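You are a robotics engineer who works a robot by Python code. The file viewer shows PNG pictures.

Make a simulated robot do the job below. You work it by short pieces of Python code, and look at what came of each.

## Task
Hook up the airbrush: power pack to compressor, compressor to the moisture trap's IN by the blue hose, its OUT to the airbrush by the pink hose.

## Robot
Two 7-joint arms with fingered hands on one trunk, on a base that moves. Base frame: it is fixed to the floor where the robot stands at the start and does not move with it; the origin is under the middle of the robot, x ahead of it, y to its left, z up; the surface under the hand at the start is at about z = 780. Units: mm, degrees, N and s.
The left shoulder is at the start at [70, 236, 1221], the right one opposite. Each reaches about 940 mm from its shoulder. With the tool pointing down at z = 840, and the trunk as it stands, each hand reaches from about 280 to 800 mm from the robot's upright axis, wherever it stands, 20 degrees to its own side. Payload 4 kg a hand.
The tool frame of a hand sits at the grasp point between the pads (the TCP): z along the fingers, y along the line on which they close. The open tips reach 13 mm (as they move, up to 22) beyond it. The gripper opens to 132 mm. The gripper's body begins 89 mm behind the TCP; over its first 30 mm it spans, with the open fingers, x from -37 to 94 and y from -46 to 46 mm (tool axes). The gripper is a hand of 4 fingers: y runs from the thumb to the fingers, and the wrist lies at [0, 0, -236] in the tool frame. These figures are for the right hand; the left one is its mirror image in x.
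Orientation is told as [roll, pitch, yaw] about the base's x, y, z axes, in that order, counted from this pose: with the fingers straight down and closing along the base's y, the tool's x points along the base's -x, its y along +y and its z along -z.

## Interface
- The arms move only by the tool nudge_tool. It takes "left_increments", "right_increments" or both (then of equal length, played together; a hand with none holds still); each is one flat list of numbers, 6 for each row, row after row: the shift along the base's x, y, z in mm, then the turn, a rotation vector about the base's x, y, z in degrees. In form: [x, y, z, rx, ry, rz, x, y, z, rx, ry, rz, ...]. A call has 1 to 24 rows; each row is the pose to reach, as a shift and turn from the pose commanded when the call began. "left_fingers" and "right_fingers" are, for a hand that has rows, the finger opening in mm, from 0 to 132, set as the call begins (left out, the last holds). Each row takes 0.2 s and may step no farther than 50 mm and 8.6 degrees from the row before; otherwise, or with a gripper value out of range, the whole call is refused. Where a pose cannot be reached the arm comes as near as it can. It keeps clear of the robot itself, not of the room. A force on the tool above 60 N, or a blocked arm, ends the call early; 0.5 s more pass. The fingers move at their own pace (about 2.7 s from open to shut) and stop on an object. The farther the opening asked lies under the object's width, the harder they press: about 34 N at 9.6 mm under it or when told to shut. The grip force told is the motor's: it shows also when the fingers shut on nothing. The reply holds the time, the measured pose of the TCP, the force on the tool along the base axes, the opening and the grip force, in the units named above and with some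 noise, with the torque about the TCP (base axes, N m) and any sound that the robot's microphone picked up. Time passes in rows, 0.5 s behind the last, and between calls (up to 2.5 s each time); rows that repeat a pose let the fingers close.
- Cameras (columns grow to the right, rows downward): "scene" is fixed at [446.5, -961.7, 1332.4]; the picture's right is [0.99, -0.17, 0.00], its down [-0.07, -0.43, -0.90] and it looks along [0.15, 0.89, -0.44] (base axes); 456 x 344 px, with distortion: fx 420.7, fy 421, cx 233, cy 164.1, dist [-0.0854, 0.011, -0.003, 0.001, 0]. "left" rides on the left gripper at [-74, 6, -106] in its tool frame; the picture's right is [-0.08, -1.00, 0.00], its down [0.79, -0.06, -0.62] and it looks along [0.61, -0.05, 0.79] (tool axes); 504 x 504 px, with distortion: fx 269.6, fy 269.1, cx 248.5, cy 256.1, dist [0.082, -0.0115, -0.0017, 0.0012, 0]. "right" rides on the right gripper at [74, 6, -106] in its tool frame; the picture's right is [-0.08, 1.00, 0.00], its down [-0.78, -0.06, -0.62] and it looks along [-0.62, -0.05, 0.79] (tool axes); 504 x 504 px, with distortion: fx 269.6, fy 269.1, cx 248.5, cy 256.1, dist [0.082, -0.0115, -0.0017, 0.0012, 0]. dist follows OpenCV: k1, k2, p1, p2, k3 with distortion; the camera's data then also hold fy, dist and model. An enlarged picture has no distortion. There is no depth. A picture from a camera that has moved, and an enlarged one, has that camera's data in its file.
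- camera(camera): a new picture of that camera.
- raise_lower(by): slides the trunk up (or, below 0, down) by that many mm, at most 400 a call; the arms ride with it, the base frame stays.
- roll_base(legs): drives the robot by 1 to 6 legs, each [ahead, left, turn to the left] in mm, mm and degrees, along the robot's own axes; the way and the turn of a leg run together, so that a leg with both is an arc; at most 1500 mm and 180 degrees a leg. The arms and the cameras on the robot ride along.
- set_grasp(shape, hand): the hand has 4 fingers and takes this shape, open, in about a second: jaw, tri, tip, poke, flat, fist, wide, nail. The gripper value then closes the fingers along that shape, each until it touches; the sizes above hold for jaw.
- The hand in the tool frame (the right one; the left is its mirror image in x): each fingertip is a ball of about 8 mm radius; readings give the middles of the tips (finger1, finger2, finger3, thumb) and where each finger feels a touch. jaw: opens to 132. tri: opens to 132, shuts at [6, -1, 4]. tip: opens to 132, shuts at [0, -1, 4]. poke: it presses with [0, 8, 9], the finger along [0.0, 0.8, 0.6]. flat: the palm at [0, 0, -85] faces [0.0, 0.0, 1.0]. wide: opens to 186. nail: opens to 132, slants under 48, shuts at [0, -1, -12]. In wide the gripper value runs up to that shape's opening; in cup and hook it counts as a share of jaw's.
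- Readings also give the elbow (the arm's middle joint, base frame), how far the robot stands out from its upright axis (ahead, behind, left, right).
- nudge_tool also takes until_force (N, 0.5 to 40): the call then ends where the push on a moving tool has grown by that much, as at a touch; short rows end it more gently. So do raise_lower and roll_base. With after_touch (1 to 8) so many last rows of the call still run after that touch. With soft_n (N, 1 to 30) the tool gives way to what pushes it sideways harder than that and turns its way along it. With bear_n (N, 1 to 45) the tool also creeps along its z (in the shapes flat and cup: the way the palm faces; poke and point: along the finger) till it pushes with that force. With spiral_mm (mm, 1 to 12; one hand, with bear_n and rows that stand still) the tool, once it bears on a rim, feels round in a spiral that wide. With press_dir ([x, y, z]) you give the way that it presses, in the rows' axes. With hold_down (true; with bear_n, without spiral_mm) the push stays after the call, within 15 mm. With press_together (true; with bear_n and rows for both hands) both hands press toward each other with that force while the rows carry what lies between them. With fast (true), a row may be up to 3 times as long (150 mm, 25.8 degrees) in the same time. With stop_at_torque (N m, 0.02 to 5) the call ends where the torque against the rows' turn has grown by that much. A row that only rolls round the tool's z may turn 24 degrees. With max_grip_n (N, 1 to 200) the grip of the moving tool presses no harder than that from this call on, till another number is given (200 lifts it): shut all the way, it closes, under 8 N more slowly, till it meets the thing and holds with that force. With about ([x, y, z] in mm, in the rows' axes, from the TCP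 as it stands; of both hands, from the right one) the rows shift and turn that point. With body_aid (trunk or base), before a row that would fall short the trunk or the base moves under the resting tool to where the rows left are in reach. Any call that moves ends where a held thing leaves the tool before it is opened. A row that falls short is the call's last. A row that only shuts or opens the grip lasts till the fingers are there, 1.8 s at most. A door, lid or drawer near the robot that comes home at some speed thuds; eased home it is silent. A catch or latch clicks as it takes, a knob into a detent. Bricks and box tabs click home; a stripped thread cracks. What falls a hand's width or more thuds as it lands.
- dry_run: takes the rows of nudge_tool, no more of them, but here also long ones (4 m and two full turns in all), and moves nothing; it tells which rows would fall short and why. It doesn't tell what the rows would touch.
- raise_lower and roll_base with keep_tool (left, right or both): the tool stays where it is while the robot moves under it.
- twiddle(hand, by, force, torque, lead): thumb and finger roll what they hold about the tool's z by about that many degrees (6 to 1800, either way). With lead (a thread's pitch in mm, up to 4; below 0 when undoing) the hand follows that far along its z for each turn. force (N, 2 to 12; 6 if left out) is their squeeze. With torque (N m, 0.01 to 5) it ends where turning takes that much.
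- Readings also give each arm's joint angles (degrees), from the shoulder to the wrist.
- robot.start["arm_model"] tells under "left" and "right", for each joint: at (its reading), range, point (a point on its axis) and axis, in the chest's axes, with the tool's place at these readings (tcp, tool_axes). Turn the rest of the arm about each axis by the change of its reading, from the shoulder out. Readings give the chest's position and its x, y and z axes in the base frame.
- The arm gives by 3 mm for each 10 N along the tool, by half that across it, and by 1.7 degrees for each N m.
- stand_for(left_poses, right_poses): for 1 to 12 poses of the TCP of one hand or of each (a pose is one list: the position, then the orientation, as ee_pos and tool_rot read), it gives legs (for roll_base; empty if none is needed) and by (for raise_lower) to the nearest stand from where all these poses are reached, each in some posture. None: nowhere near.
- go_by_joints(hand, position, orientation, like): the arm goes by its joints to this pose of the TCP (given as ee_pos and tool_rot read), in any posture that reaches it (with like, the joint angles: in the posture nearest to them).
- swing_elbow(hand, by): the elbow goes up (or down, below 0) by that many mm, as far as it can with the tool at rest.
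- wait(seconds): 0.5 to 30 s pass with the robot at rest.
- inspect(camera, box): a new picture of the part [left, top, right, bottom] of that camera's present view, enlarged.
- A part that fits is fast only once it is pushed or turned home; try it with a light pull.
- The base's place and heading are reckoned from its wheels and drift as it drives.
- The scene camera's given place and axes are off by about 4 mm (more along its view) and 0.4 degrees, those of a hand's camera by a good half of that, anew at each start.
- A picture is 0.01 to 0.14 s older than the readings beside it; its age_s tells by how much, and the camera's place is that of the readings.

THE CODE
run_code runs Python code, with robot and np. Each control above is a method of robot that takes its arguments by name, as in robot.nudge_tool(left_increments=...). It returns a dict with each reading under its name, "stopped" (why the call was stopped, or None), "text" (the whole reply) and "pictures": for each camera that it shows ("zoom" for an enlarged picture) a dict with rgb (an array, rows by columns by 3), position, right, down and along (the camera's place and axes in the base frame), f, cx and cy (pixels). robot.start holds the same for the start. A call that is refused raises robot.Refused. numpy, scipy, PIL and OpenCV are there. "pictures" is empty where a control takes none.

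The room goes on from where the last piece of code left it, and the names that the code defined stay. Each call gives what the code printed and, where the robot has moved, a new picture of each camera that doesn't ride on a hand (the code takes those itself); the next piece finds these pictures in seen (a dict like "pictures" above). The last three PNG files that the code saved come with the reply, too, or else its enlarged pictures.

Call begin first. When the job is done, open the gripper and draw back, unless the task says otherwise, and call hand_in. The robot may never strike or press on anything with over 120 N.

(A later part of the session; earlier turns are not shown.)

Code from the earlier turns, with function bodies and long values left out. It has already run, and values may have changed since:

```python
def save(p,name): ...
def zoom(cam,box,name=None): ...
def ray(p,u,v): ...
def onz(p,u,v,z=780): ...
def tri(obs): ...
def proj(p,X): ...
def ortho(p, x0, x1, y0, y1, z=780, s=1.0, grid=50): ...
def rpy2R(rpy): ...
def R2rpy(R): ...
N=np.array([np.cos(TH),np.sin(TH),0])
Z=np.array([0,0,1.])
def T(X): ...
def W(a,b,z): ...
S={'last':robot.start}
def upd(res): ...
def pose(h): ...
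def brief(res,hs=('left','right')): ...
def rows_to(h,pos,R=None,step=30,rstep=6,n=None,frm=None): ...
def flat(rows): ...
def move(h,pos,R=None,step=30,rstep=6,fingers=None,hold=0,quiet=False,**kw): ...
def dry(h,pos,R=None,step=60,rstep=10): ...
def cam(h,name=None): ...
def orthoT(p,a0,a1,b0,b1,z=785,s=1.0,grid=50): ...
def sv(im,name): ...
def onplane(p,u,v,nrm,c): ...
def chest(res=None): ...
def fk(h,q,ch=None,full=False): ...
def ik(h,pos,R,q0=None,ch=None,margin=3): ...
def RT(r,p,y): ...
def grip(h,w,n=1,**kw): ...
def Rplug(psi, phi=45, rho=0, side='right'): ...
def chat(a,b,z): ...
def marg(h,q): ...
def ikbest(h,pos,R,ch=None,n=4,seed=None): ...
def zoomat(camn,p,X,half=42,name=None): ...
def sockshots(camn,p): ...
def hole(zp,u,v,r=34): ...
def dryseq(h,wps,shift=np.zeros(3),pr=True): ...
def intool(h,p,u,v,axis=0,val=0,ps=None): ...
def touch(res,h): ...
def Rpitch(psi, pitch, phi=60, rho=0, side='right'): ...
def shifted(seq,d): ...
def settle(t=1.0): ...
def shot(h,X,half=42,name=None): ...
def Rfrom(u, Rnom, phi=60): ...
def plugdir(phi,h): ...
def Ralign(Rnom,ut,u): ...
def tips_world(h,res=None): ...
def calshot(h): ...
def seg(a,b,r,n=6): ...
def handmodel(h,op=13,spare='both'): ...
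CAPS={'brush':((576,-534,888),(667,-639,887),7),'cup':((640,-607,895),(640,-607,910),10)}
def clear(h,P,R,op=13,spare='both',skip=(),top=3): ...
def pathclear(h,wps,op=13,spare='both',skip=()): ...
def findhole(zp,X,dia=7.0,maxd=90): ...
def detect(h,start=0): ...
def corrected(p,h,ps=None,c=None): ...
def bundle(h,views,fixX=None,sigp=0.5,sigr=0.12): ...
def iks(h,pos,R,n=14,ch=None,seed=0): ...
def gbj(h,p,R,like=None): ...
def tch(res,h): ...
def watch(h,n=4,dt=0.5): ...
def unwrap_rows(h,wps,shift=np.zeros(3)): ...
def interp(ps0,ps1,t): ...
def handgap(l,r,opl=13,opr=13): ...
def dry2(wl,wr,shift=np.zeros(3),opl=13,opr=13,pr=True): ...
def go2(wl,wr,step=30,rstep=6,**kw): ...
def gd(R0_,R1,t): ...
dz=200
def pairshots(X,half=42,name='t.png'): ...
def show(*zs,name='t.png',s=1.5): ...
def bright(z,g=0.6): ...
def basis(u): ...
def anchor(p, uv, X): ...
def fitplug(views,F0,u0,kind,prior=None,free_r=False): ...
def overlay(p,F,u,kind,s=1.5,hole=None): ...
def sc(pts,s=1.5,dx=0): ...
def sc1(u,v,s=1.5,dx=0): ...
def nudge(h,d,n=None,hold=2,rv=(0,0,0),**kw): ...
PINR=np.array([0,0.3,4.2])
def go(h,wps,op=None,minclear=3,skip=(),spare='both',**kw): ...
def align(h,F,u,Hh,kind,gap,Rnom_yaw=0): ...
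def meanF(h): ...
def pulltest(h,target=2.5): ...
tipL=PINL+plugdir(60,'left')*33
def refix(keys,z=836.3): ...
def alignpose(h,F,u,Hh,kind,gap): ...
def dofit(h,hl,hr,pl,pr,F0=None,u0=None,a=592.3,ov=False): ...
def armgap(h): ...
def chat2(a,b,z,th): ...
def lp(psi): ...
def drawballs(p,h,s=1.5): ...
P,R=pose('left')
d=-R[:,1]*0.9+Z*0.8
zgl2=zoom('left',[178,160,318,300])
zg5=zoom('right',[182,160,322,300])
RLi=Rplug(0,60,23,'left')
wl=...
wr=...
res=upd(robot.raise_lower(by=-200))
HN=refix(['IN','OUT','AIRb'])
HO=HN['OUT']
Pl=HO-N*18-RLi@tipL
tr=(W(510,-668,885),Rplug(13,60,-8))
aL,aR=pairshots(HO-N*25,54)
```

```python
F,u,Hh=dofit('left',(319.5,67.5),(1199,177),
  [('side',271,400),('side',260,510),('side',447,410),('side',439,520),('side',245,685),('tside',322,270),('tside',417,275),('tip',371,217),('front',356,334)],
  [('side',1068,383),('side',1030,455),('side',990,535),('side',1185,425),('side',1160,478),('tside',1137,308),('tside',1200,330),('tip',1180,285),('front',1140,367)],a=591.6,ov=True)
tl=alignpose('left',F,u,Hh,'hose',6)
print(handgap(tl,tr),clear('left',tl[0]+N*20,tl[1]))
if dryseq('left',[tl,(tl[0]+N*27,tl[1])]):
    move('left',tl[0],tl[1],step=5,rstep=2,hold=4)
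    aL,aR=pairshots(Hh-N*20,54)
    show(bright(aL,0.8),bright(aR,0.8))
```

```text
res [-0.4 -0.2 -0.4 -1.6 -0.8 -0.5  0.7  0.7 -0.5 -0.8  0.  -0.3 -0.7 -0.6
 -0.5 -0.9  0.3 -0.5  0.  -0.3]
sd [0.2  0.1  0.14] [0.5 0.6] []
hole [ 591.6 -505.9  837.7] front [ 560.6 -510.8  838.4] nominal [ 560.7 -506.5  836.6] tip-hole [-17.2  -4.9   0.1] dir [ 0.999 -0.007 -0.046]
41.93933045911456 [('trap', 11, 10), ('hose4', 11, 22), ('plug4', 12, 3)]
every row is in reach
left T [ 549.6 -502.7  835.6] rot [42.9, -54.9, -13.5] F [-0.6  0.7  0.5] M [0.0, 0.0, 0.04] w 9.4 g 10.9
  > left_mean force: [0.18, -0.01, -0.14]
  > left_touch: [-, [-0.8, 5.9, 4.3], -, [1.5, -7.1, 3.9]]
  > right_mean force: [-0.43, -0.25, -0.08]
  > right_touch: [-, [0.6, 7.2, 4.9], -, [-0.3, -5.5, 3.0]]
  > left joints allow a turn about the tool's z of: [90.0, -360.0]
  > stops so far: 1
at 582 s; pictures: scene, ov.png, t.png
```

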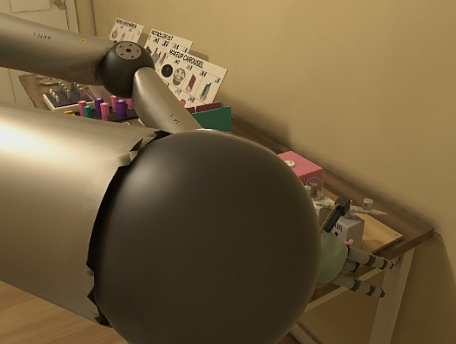

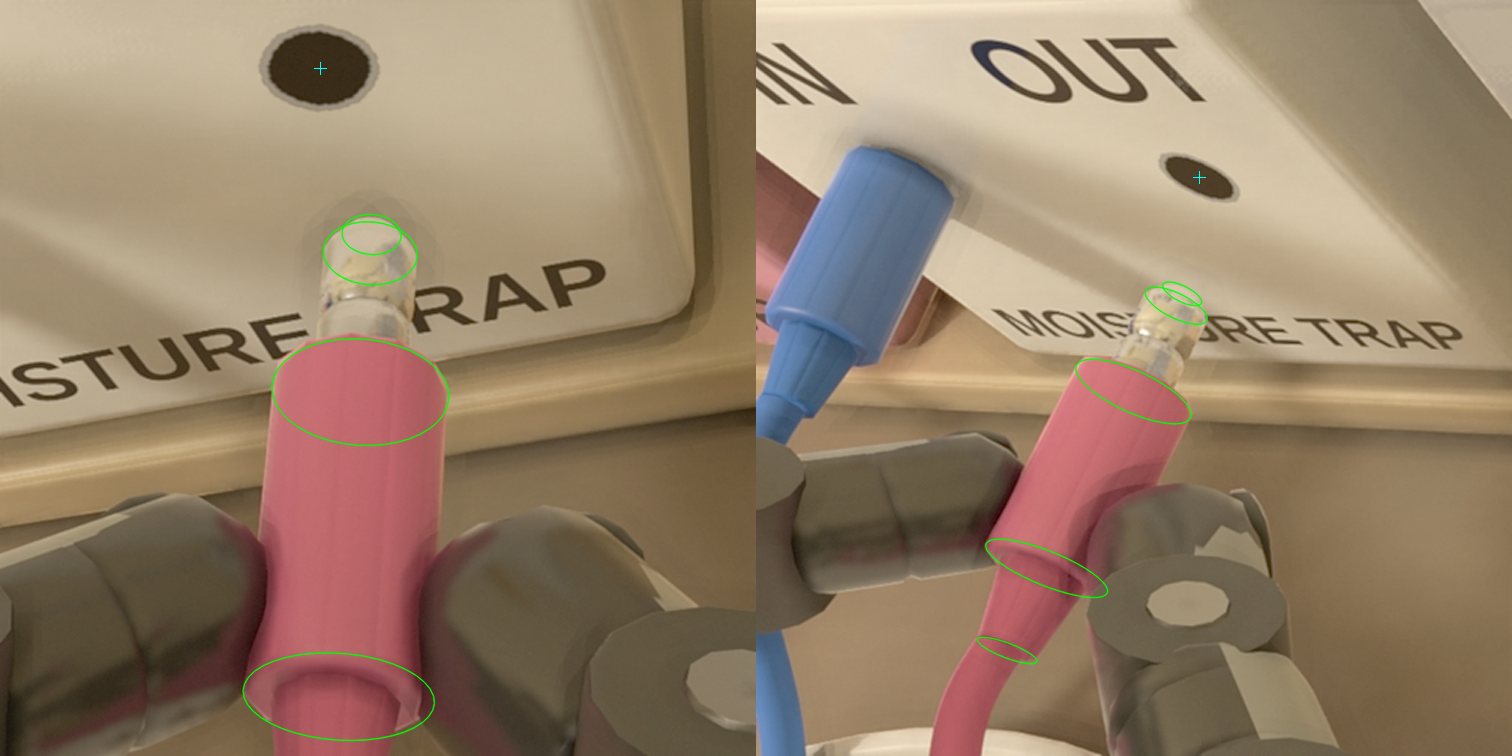

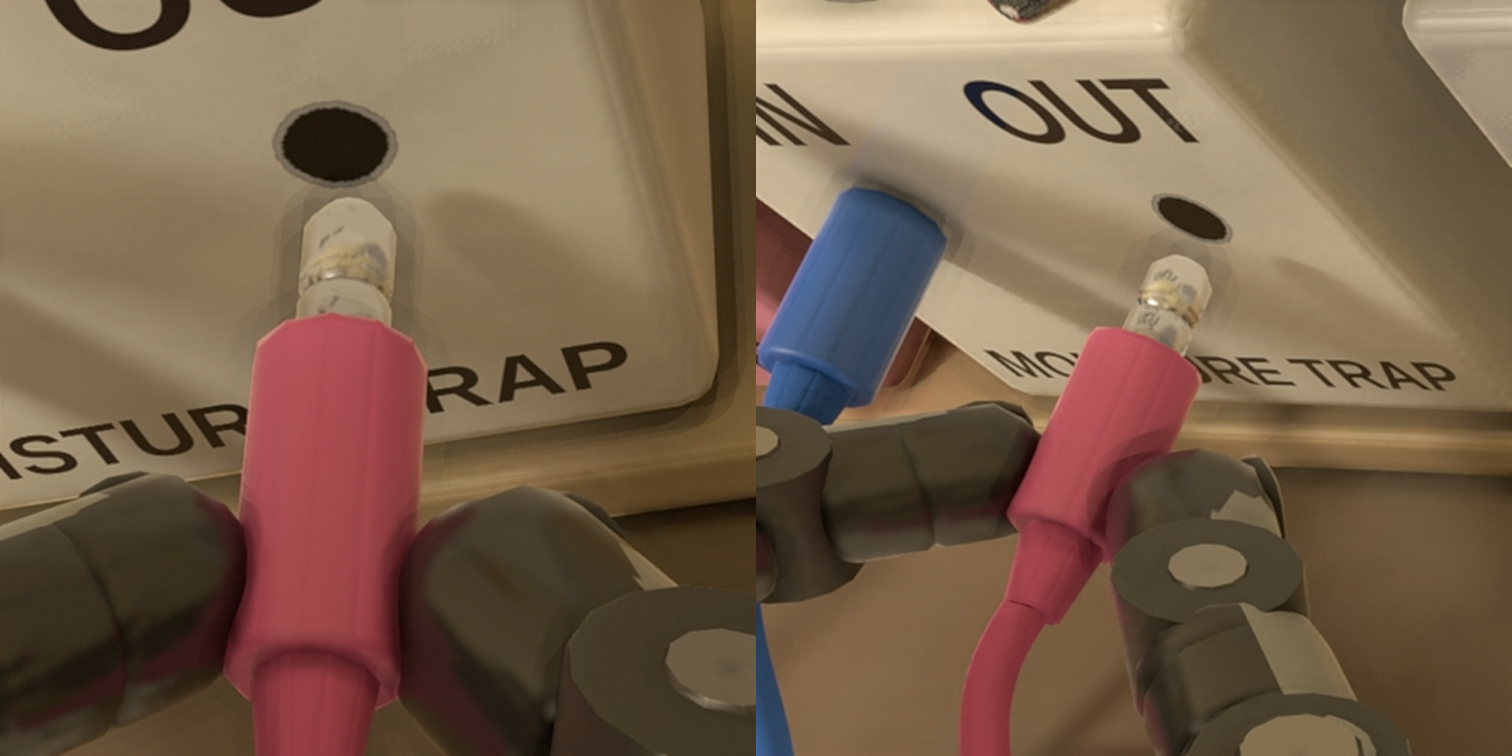

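```python
F,u,Hh=dofit('left',(335.5,143.5),(1192,218),
  [('side',250,380),('side',239,495),('side',426,390),('side',418,505),('side',223,665),('tside',301,250),('tside',397,255),('tip',350,197),('front',335,313)],
  [('side',1084,352),('side',1047,425),('side',1011,505),('side',1197,392),('side',1174,445),('tside',1144,278),('tside',1208,298),('tip',1186,256),('front',1152,336)],a=591.6)
e=T(F+u*13.8-Hh)
if abs(e[1])<2.5 and abs(e[2])<2.5:
    res=nudge('left',(1,-e[1],-e[2]+0.3),n=1,hold=1,left_fingers=0,max_grip_n=22)
    Pa=pose('left')[0]
    res=nudge('left',(14,0,0.5),n=12,hold=0,until_force=5); brief(res,['left']); print('went',T(pose('left')[0]-Pa))
    aL,aR=pairshots(Hh-N*16,54)
    show(bright(aL,0.8),bright(aR,0.8))
```

```text
res [-0.2 -0.3 -0.3 -1.3 -0.5 -0.2  1.   1.  -0.5 -2.   0.2 -0.  -0.4 -0.6
  0.6 -0.8  0.6 -1.   0.  -0.3]
sd [0.2  0.1  0.14] [0.5 0.6] []
hole [ 591.6 -505.9  837.8] front [ 571.7 -507.1  836.9] nominal [ 572.4 -502.4  834.4] tip-hole [-6.1 -1.2 -1. ] dir [ 1.    -0.004 -0.006]
left T [ 560.7 -501.   836.3] rot [42.9, -54.8, -13.5] F [-4.3  0.5 -0.8] M [0.0, 0.03, 0.02] w 10.2 g 22.0
  > left_touch: [-, [-0.3, 6.8, 4.5], -, [1.3, -5.5, 2.7]]
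  > right_touch: [-, [-0.4, 6.5, 4.6], -, [0.4, -6.2, 2.4]]
  > left joints allow a turn about the tool's z of: [80.0, -360.0]
  > stops so far: 1
went [10.1  0.3 -2.3]
at 585 s; pictures: scene, t.png
```

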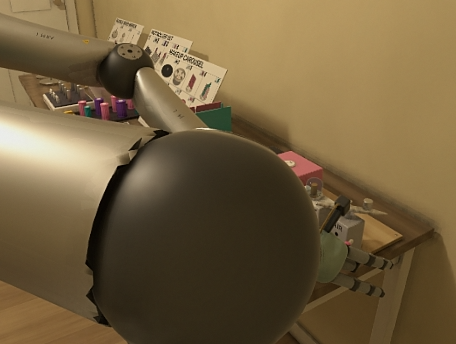

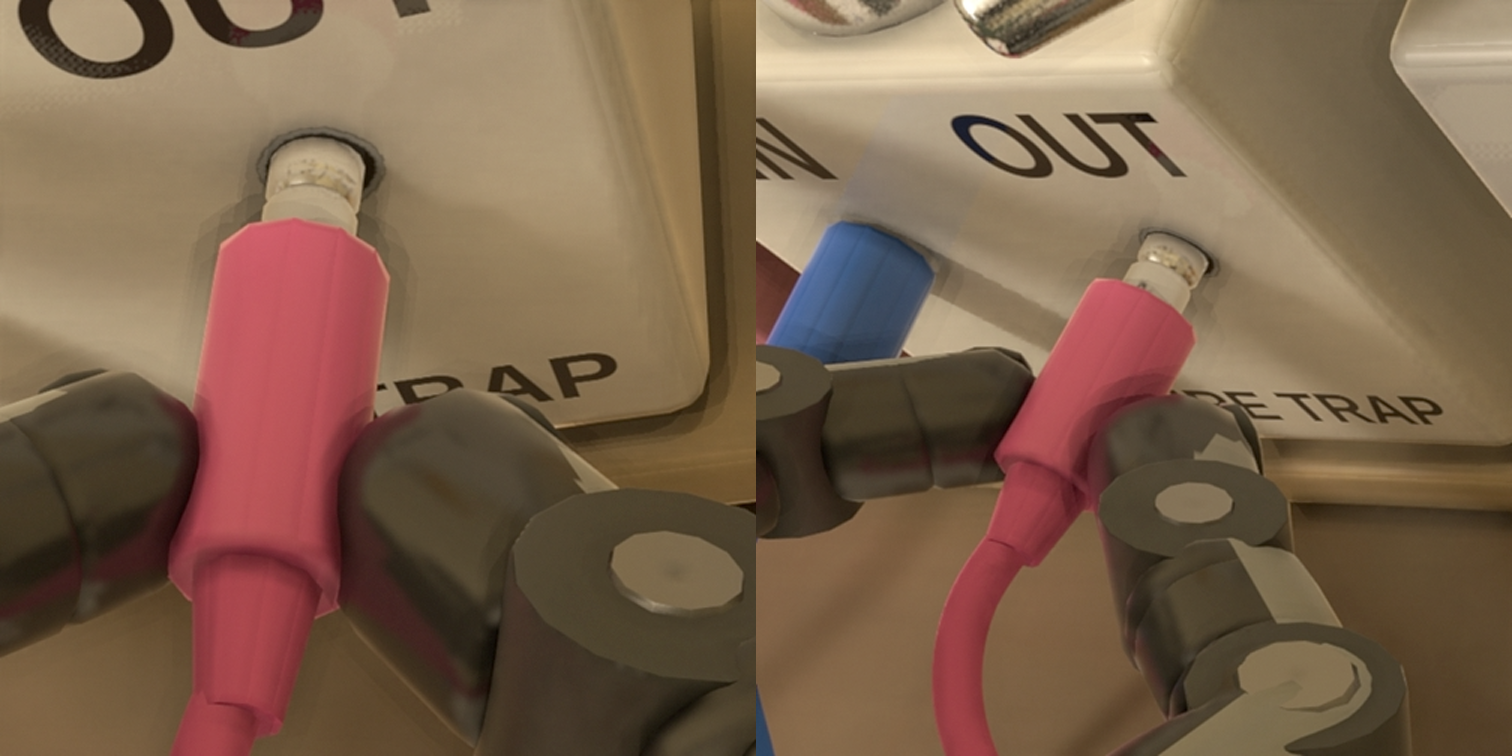

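```python
F,u,Hh=dofit('left',(321,166),(1180,254),
  [('side',213,285),('side',198,390),('side',387,300),('side',374,410),('side',169,570),('tside',265,195),('tside',361,200),('front',305,219)],
  [('side',1080,305),('side',1040,375),('side',998,450),('side',1190,350),('side',1170,392),('tside',1138,257),('tside',1200,283),('front',1148,290)],a=591.6)
pin=F-u*19; e=T(pin-Hh); print('pinch off axis',e)
res=nudge('left',(0,float(np.clip(-e[1],-2.5,2.5)),float(np.clip(-e[2],-2.5,2.5))),n=2,hold=2); brief(res,['left'])
res=nudge('left',(7,0,0.5),n=7,hold=0,until_force=8); brief(res,['left']); print('went',T(pose('left')[0]-Pa))
aL,aR=pairshots(Hh-N*16,54)
show(bright(aL,0.8),bright(aR,0.8))
```

```text
res [-0.6 -1.2 -0.7 -1.5 -0.6 -0.2  0.5  0.6 -0.7 -0.2 -0.2 -2.2 -0.9 -0.4
  0.7 -0.6  0.2 -0.7]
sd [0.27 0.11 0.15] [0.6 0.7] []
hole [ 591.6 -505.7  837.4] front [ 582.1 -505.   838. ] nominal [ 583.5 -500.8  835. ] tip-hole [ 4.3  0.2 -0.2] dir [ 0.998 -0.031 -0.058]
pinch off axis [-28.4   1.2   1.7]
left T [ 562.1 -501.5  839. ] rot [43.1, -54.7, -13.6] F [-4.2  1.6  0. ] M [0.0, 0.0, 0.08] w 10.2 g 22.0
  > left_mean force: [-3.39, -0.61, 0.1]
  > left_touch: [-, [-0.1, 6.9, 3.8], -, [0.9, -6.2, 2.9]]
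  > right_mean force: [0.01, 0.01, -0.55]
  > right_touch: [-, [-0.6, 7.0, 4.9], -, [0.0, -5.7, 3.2]]
  > left joints allow a turn about the tool's z of: [80.0, -360.0]
  > stops so far: 1
left T [ 566.2 -502.3  837.5] rot [42.9, -54.7, -13.4] F [-7.6  1.7  0.6] M [-0.04, 0.02, 0.09] w 10.2 g 22.3
  > left_touch: [-, [0.0, 6.5, 4.0], -, [0.9, -6.0, 3.3]]
  > right_touch: [-, [-0.1, 7.0, 5.7], -, [0.4, -6.6, 3.4]]
  > left joints allow a turn about the tool's z of: [80.0, -360.0]
  > stops so far: 1
went [15.5 -1.  -1.1]
at 588 s; pictures: scene, t.png
```

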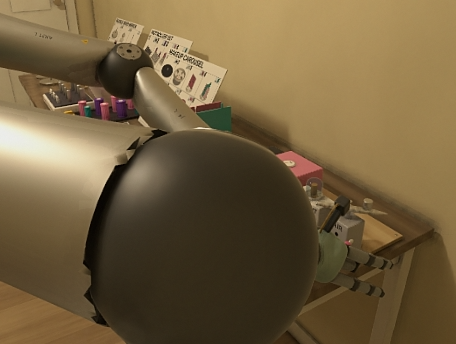

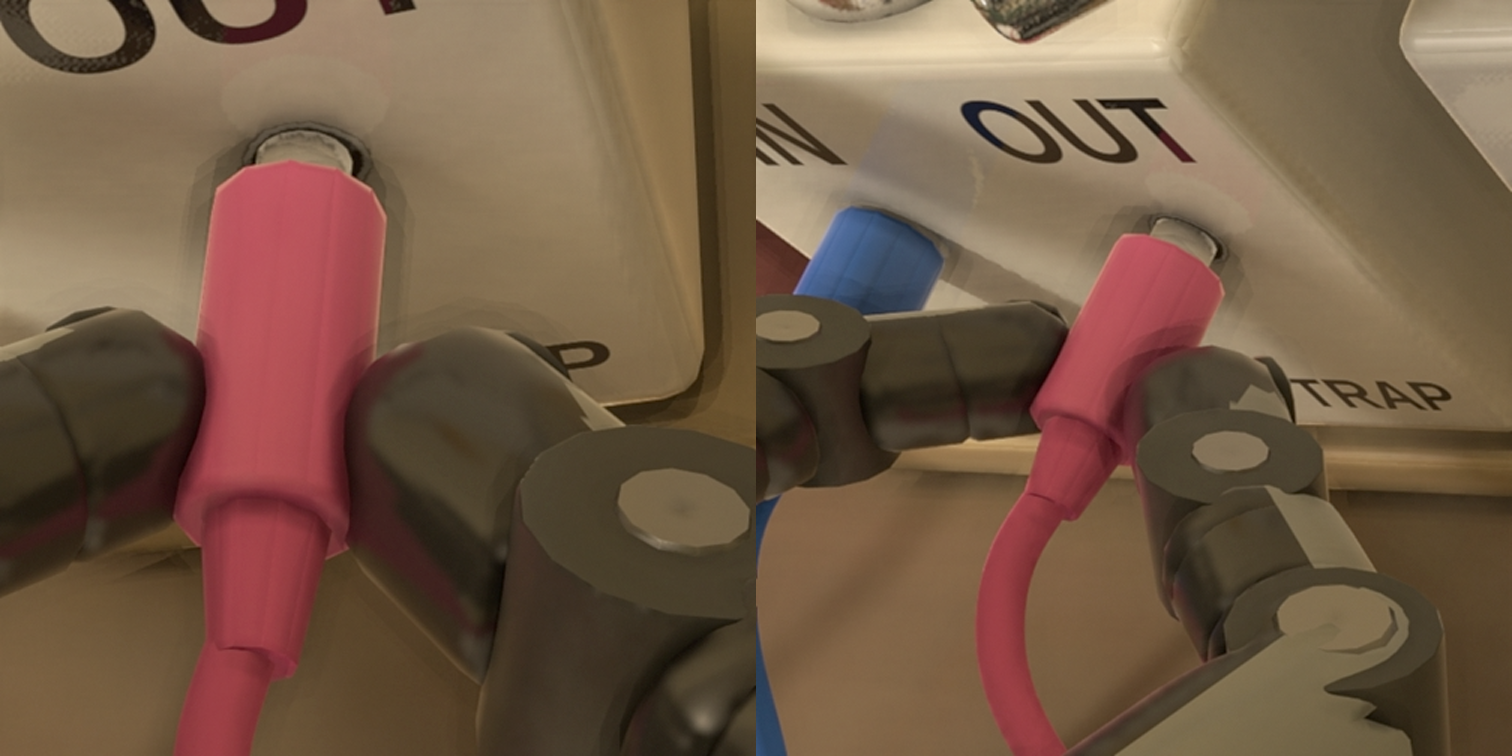

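```python
res=nudge('left',(7,-0.3,0),n=7,hold=1,until_force=13); brief(res,['left']); print('went',T(pose('left')[0]-Pa))
aL,aR=pairshots(Hh-N*14,54)
show(bright(aL,0.8),bright(aR,0.8))
```

```text
left T [ 572.  -502.2  836.3] rot [43.0, -54.7, -13.3] F [-13.4   2.4  -0.2] M [0.03, 0.0, 0.07] w 10.3 g 21.8
  > left_touch: [-, [-0.8, 6.9, 3.6], -, [0.8, -5.7, 2.3]]
  > right_touch: [-, [-0.1, 6.7, 4.8], -, [0.1, -5.4, 3.5]]
  > left joints allow a turn about the tool's z of: [80.0, -360.0]
  > heard: snap
  > stops so far: 1
went [21.3 -0.9 -2.3]
at 590 s; pictures: scene, t.png
```

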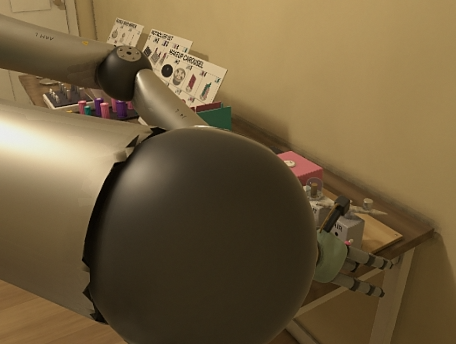

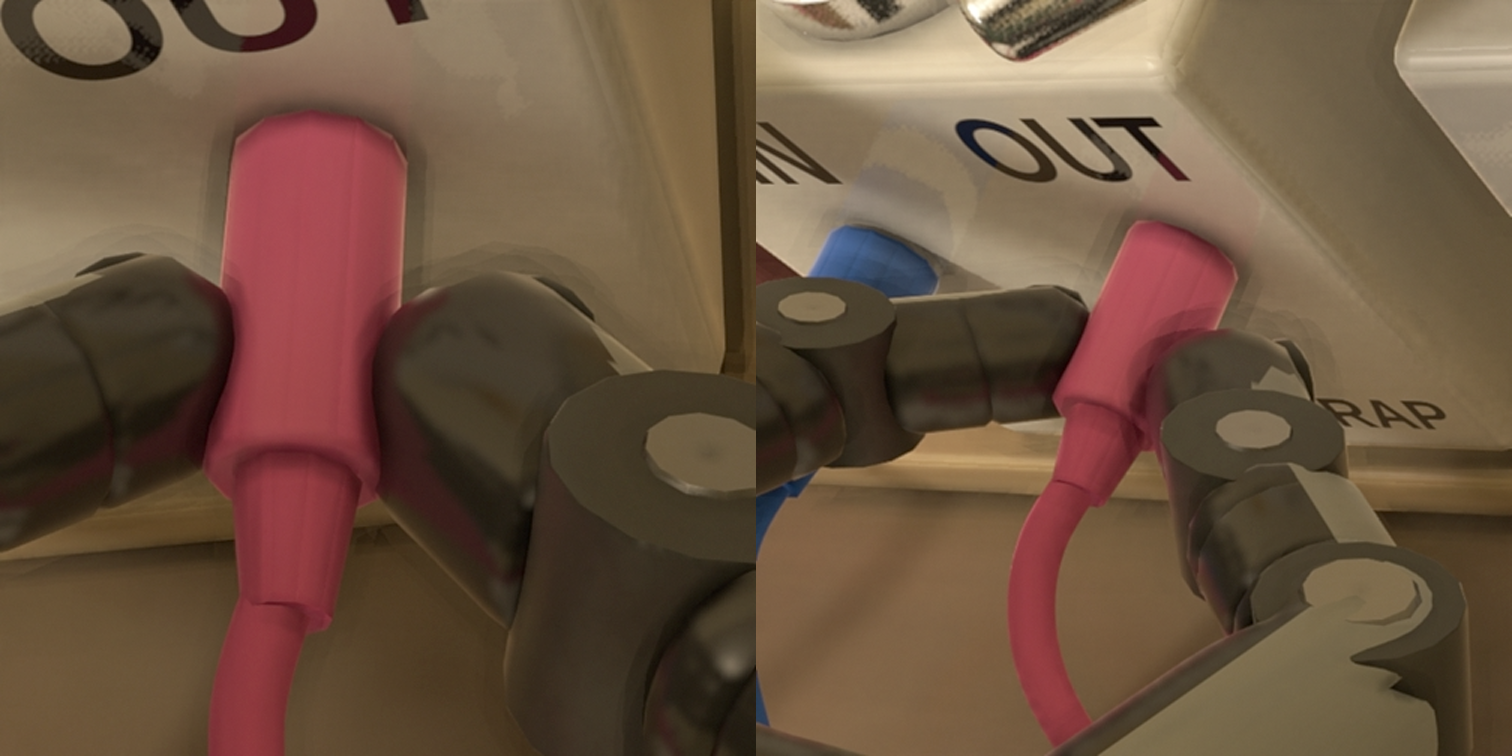

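```python
pulltest('left')
res=grip('left',21,max_grip_n=200); brief(res,['left'])
P,R=pose('left')
CAPS['plug5']=((592,-505,836),(557,-505,836),6.5)
wl=[(P+W(-22,-9,24),R),(W(510,-495,930),R),(W(490,-450,1010),Rplug(-5,55,5,'left')),(W(490,-415,1020),Rplug(-25,55,-15,'left'))]
print([round(handgap(x,pose('right'),25)) for x in wl],pathclear('left',wl,22,skip=('plug5',)))
go('left',wl[:2],step=20,minclear=0,skip=('plug5',)); go('left',wl[2:],step=25,fingers=100,op=100)
RRi2=Rplug(-3,50); tipR=PINR+plugdir(50,'right')*33.5
HB=HN['AIRb']; Pr=HB-N*18-RRi2@tipR
wr=[(W(515,-620,865),Rplug(5,55,-3)),(Pr,RRi2)]
print(pathclear('right',wr),handgap(pose('left'),(Pr,RRi2),100))
go('right',wr,step=15,spare='in',minclear=0); r_=settle(0.5); print(r_['right_joint angles'])
aL=shot('left',HB-N*25,42); aR=shot('right',HB-N*25,54)
show(bright(aL,0.7),bright(aR,0.7))
```

```text
F [-4.7  0.6  0.1] pos [ 572.1 -502.2  835.3] []
F [ 3.   0.3 -0.5] pos [ 571.6 -501.1  837.5] []
left T [ 571.7 -501.3  837.4] rot [43.1, -55.0, -13.3] F [-1.2 -0.6 -0.6] M [-0.01, 0.02, 0.0] w 20.9 g 0.0
  > left_mean force: [0.19, 0.1, 0.14]
  > right_mean force: [0.17, 0.16, -0.18]
  > right_touch: [-, [0.6, 6.6, 5.4], -, [-0.1, -6.1, 2.3]]
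  > left joints allow a turn about the tool's z of: [80.0, -360.0]
  > stops so far: 1
[28, 42, 151, 207] [('trap', 10, 10), ('brush', 23, 10), ('brush', 64, 10), ('comp', 117, 20)]
left T [ 510.6 -496.5  929.8] rot [43.1, -55.1, -13.6] F [ 0.2  0.5 -0.1] M [0.0, -0.04, 0.02] w 20.5 g 0.0
  > right_touch: [-, [0.2, 6.9, 5.0], -, [0.2, -6.1, 3.1]]
  > left joints allow a turn about the tool's z of: [30.0, -360.0]
  > stops so far: 1
left T [ 490.  -415.3 1018.3] rot [-25.5, -52.3, 18.6] F [0.2 0.6 0.3] M [0.0, 0.01, -0.01] w 100.4 g 0.1
  > right_touch: [-, [0.2, 6.6, 4.8], -, [-1.0, -5.7, 3.5]]
  > left joints allow a turn about the tool's z of: [10.0, -350.0]
  > stops so far: 1
[('stand', 67, 10), ('table', 33, 20)] 87.63330304376952
right T [ 535.8 -580.5  836.6] rot [-0.3, 50.0, -161.0] F [-0.2 -0.6 -0.4] M [-0.01, 0.0, 0.01] w 9.3 g 10.7
  > right_touch: [-, [-0.8, 6.5, 4.9], -, [0.2, -6.3, 3.9]]
  > right joints allow a turn about the tool's z of: [280.0, -70.0]
  > stops so far: 1
[81.0, 24.4, -113.3, 91.8, -28.2, -49.8, -137.4]
at 603 s; pictures: scene, t.png
```

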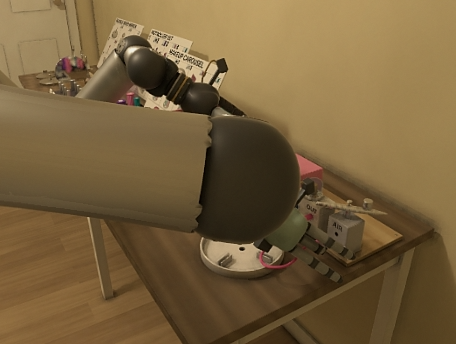

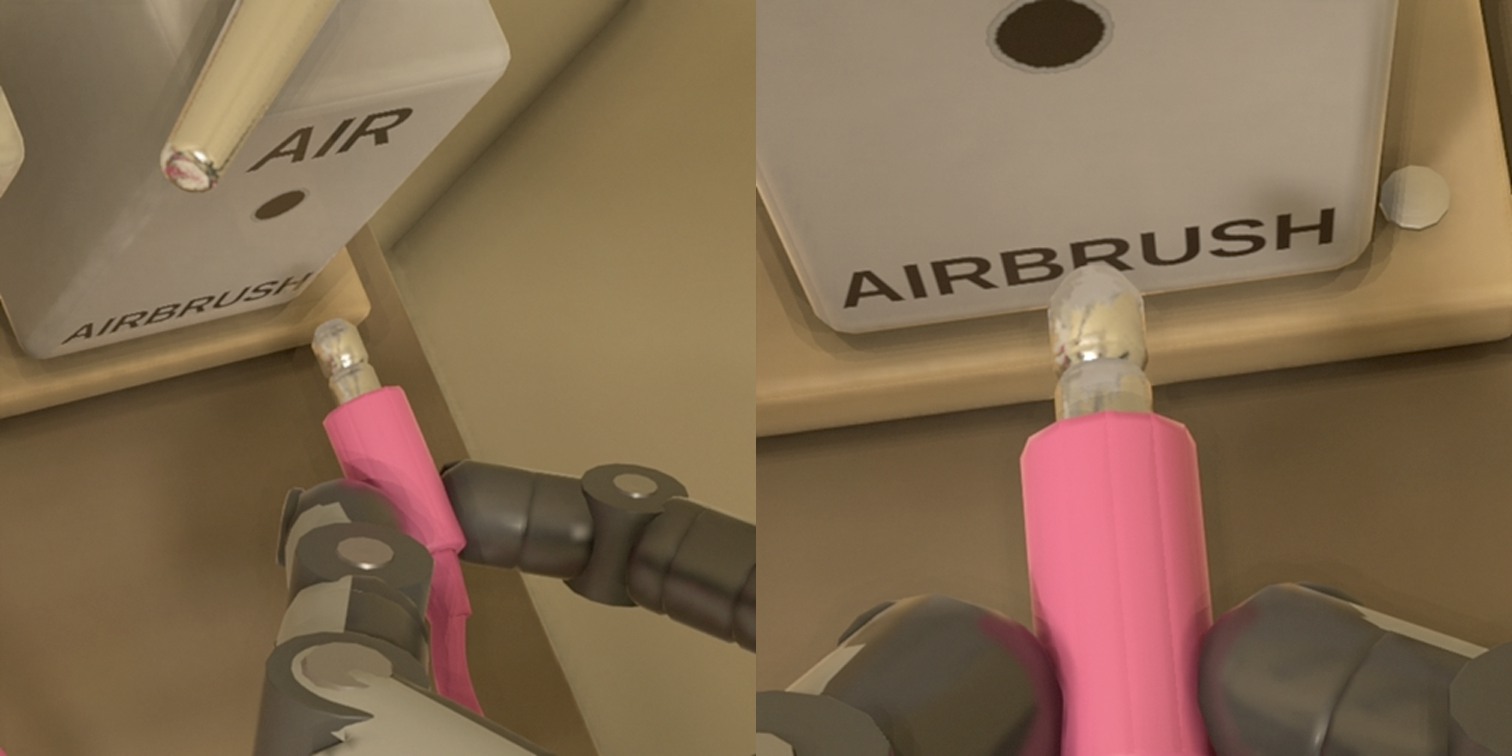

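```python
P,R=pose('right'); u0=R@plugdir(50,'right'); F0=P+R@PINR+u0*19.5
F,u,Hh=dofit('right',(280,205),(1049.5,33),
  [('side',326,432),('side',343,473),('side',408,402),('side',435,465),('side',462,533),('tside',314,351),('tside',361,340),('tip',329,320),('front',362,397)],
  [('side',1022,480),('side',1030,590),('side',1198,480),('side',1211,595),('tside',1048,320),('tside',1144,315),('tip',1092,263),('front',1105,412)],F0,u0,a=591.8,ov=True)
tr=alignpose('right',F,u,Hh,'hose',6)
print(clear('right',tr[0]+N*20,tr[1],spare='in'))
if dryseq('right',[tr,(tr[0]+N*27,tr[1])]):
    move('right',tr[0],tr[1],step=5,rstep=2,hold=4)
    aL=shot('left',Hh-N*20,42); aR=shot('right',Hh-N*22,56)
    show(bright(aL,0.7),bright(aR,0.7))
```

```text
res [ 1.1  0.9  0.5  1.1 -0.2  0.3  0.3  0.7  1.8 -0.3 -0.1 -0.6  0.1 -0.1
  0.2 -0.8 -1.8 -0.2 -0.1]
sd [0.17 0.06 0.13] [0.4 0.6] []
hole [ 591.8 -579.1  838.7] front [ 558.5 -579.9  837. ] nominal [ 558.6 -582.1  833.9] tip-hole [-19.5  -1.1  -1.9] dir [ 1.    -0.018 -0.018]
[('stand', 11, 10), ('brush', 24, 14), ('plug5', 26, 14)]
every row is in reach
right T [ 550.3 -580.5  840.5] rot [-0.6, 51.2, -160.0] F [-0.4  0.5 -0.6] M [0.0, 0.0, 0.0] w 9.3 g 11.2
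  > left_mean force: [0.18, 0.09, 0.0]
  > right_mean force: [0.09, 0.12, -0.12]
  > right_touch: [-, [0.3, 6.9, 5.0], -, [0.5, -6.5, 4.4]]
  > right joints allow a turn about the tool's z of: [280.0, -60.0]
  > stops so far: 1
at 604 s; pictures: scene, ov.png, t.png
```

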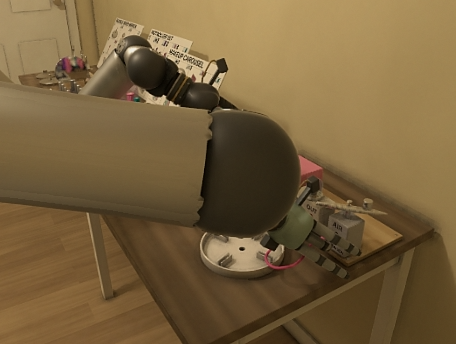

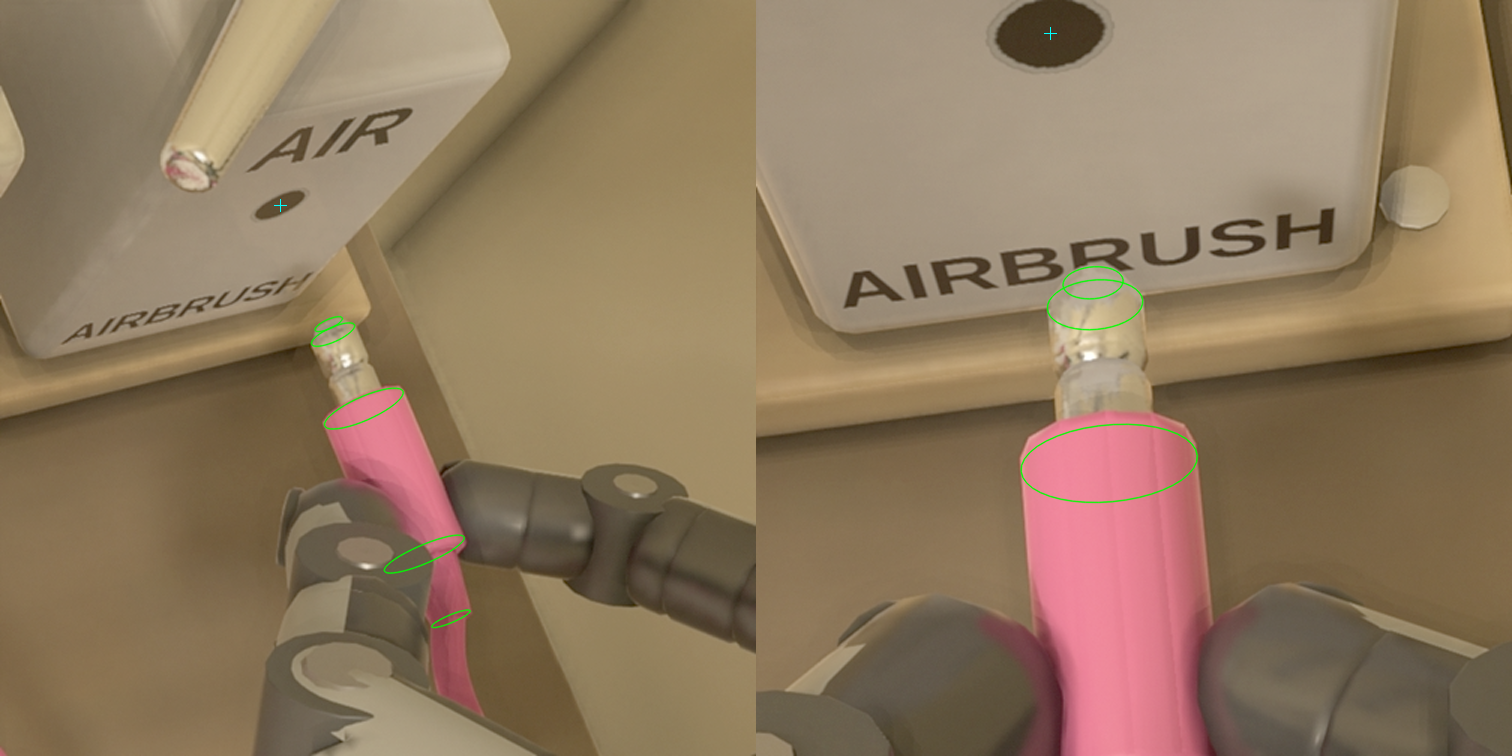

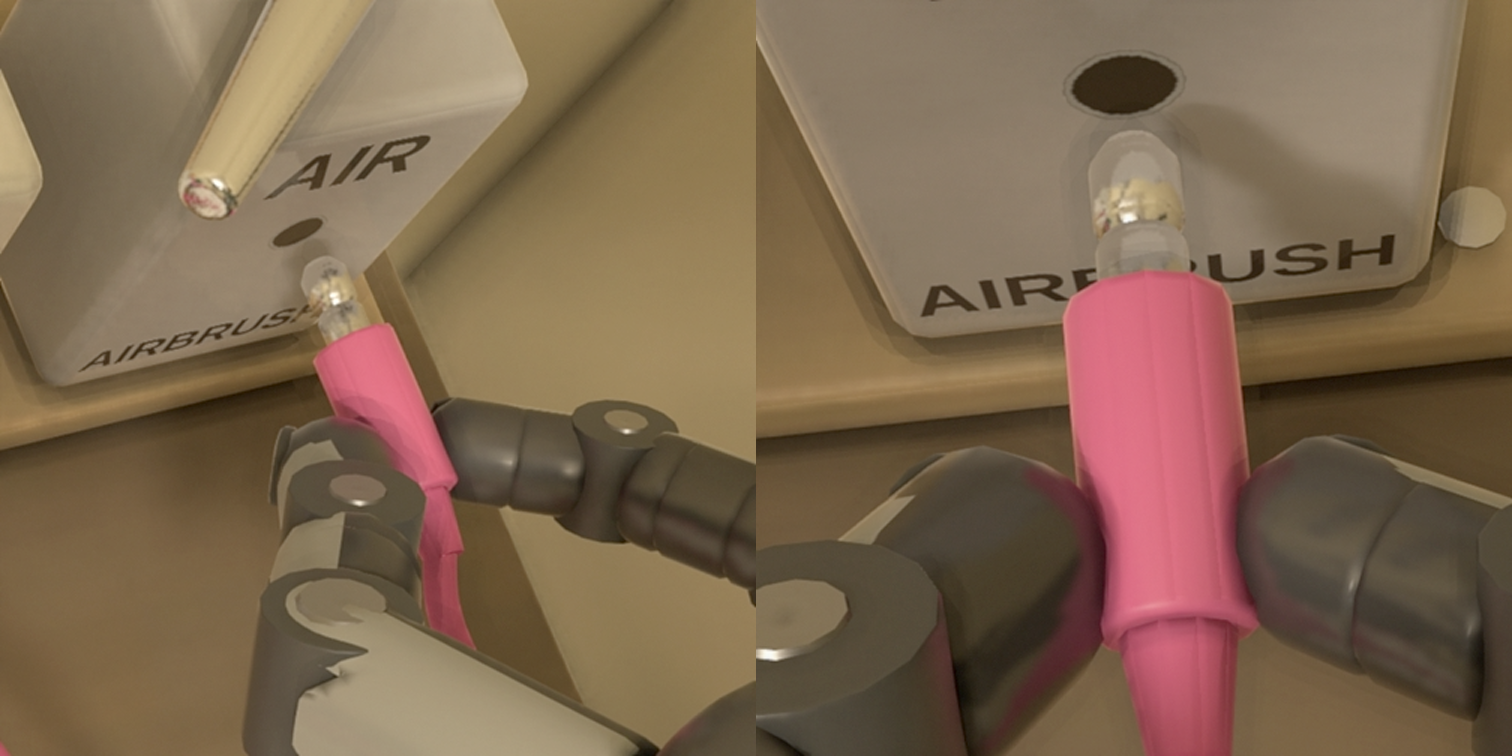

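```python
P,R=pose('right'); u0=R@S['inhand'][1]; F0=P+R@S['inhand'][0]
F,u,Hh=dofit('right',(297.5,232.5),(1124.5,85),
  [('side',316,368),('side',333,410),('side',397,338),('side',425,403),('side',454,470),('tside',303,288),('tside',351,277),('tip',319,257),('front',351,334)],
  [('side',1064,335),('side',1075,445),('side',1234,335),('side',1247,450),('side',1257,617),('tside',1088,180),('tside',1183,175),('tip',1132,130),('front',1146,271)],F0,u0,a=591.8)
e=T(F+u*13.8-Hh)
if abs(e[1])<2.5 and abs(e[2])<3:
    res=nudge('right',(1,-e[1],-e[2]+0.2),n=1,hold=2,right_fingers=0,max_grip_n=22)
    Pa=pose('right')[0]
    res=nudge('right',(14,0,0.5),n=12,hold=0,until_force=5); brief(res,['right']); print('went',T(pose('right')[0]-Pa))
    aL=shot('left',Hh-N*16,42); aR=shot('right',Hh-N*18,56)
    show(bright(aL,0.7),bright(aR,0.7))
```

```text
res [ 0.5  1.1  0.1  0.3  0.6  0.4  1.  -0.1  1.2 -0.5 -2.2 -0.6  0.6 -1.9
  1.1  0.1 -0.  -1.2  0.1 -0.1]
sd [0.17 0.06 0.12] [0.3 0.6] []
hole [ 591.8 -580.3  838.6] front [ 571.9 -580.6  840.1] nominal [ 572.8 -579.4  841.4] tip-hole [-6.1 -0.4  1.4] dir [ 1.    -0.006 -0.012]
right T [ 565.4 -579.6  837.6] rot [-0.4, 51.0, -159.8] F [-3.9 -1.2 -0.6] M [-0.01, -0.02, -0.04] w 9.1 g 21.9
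  > right_touch: [-, [0.3, 7.8, 3.8], -, [-0.3, -6.5, 2.9]]
  > right joints allow a turn about the tool's z of: [270.0, -60.0]
  > stops so far: 1
went [12.5 -0.5 -1.5]
at 608 s; pictures: scene, t.png
```

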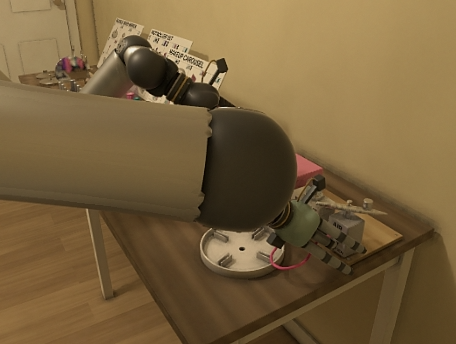

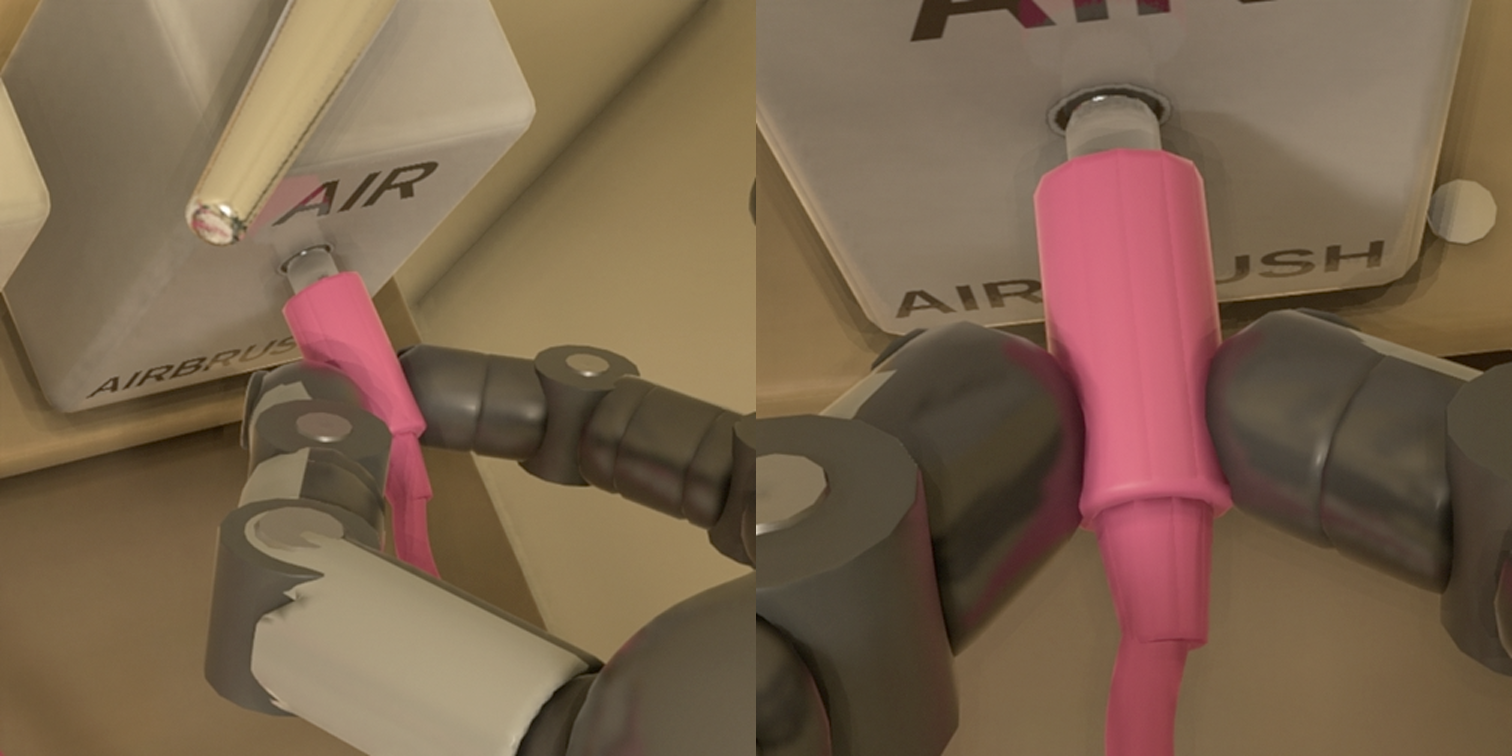

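```python
res=nudge('right',(10.5,0,1.6),n=9,hold=1,until_force=17); brief(res,['right']); print('went',T(pose('right')[0]-Pa))
aL=shot('left',Hh-N*14,42); aR=shot('right',Hh-N*14,56)
show(bright(aL,0.7),bright(aR,0.7))
```

```text
right T [ 572.  -579.4  839.4] rot [-0.4, 50.8, -159.7] F [-10.1  -1.7  -2.3] M [-0.03, 0.03, -0.04] w 9.2 g 21.7
  > right_touch: [-, [0.4, 8.2, 3.8], -, [-0.6, -6.1, 2.6]]
  > right joints allow a turn about the tool's z of: [270.0, -60.0]
  > heard: snap
  > stops so far: 1
went [19.  -0.3  0.3]
at 610 s; pictures: scene, t.png
```

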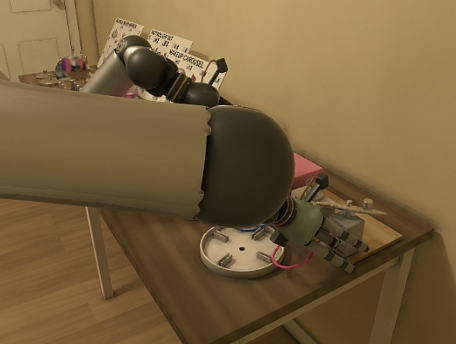

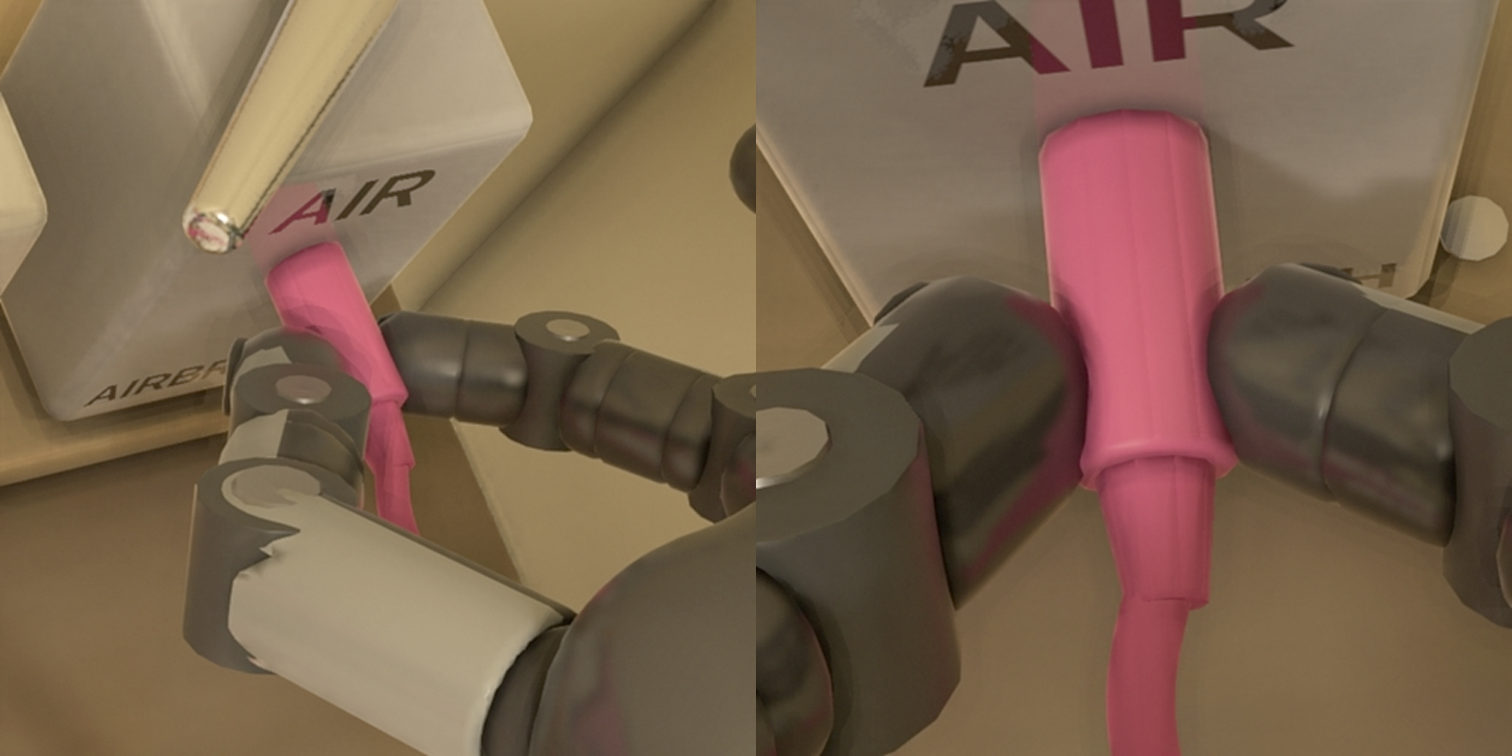

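```python
pulltest('right')
res=grip('right',24,max_grip_n=200); brief(res,['right'])
P,R=pose('right')
wr=[(P+W(-28,0,24),R),(W(505,-590,910),R),(W(470,-620,1000),R)]
print(pathclear('right',wr,25))
go('right',wr,minclear=0,step=12,fingers=24)
grip('right',130)
settle(1)
q=cam('left','a.png')
tiles=[zoomat('left',q,W(580,b,836),42)['rgb'] for b in (-240,-317,-382,-457,-505,-582)]
sv(np.vstack([np.hstack(tiles[:3]),np.hstack(tiles[3:])]),'t.png')
```

```text
F [-3.4 -0.2 -2.1] pos [ 571.6 -579.6  839.4] []
F [ 1.8 -0.2 -0.7] pos [ 570.5 -579.4  838.6] []
right T [ 572.7 -579.1  838.6] rot [-0.5, 51.1, -159.9] F [ 0.3 -0.   0.4] M [-0.01, -0.02, -0.01] w 24.6 g 0.0
  > left_mean force: [0.13, -0.17, -0.05]
  > right_mean force: [0.19, 0.19, 0.2]
  > right joints allow a turn about the tool's z of: [270.0, -60.0]
  > stops so far: 1
[('stand', 10, 10), ('brush', 31, 10), ('brush', 69, 10)]
right T [ 469.5 -621.6  998.6] rot [-0.6, 51.1, -159.9] F [-0.6 -0.4  0. ] M [0.03, 0.01, 0.05] w 24.6 g 0.0
  > right joints allow a turn about the tool's z of: [310.0, -70.0]
  > stops so far: 1
at 625 s; pictures: scene, a.png, t.png
```

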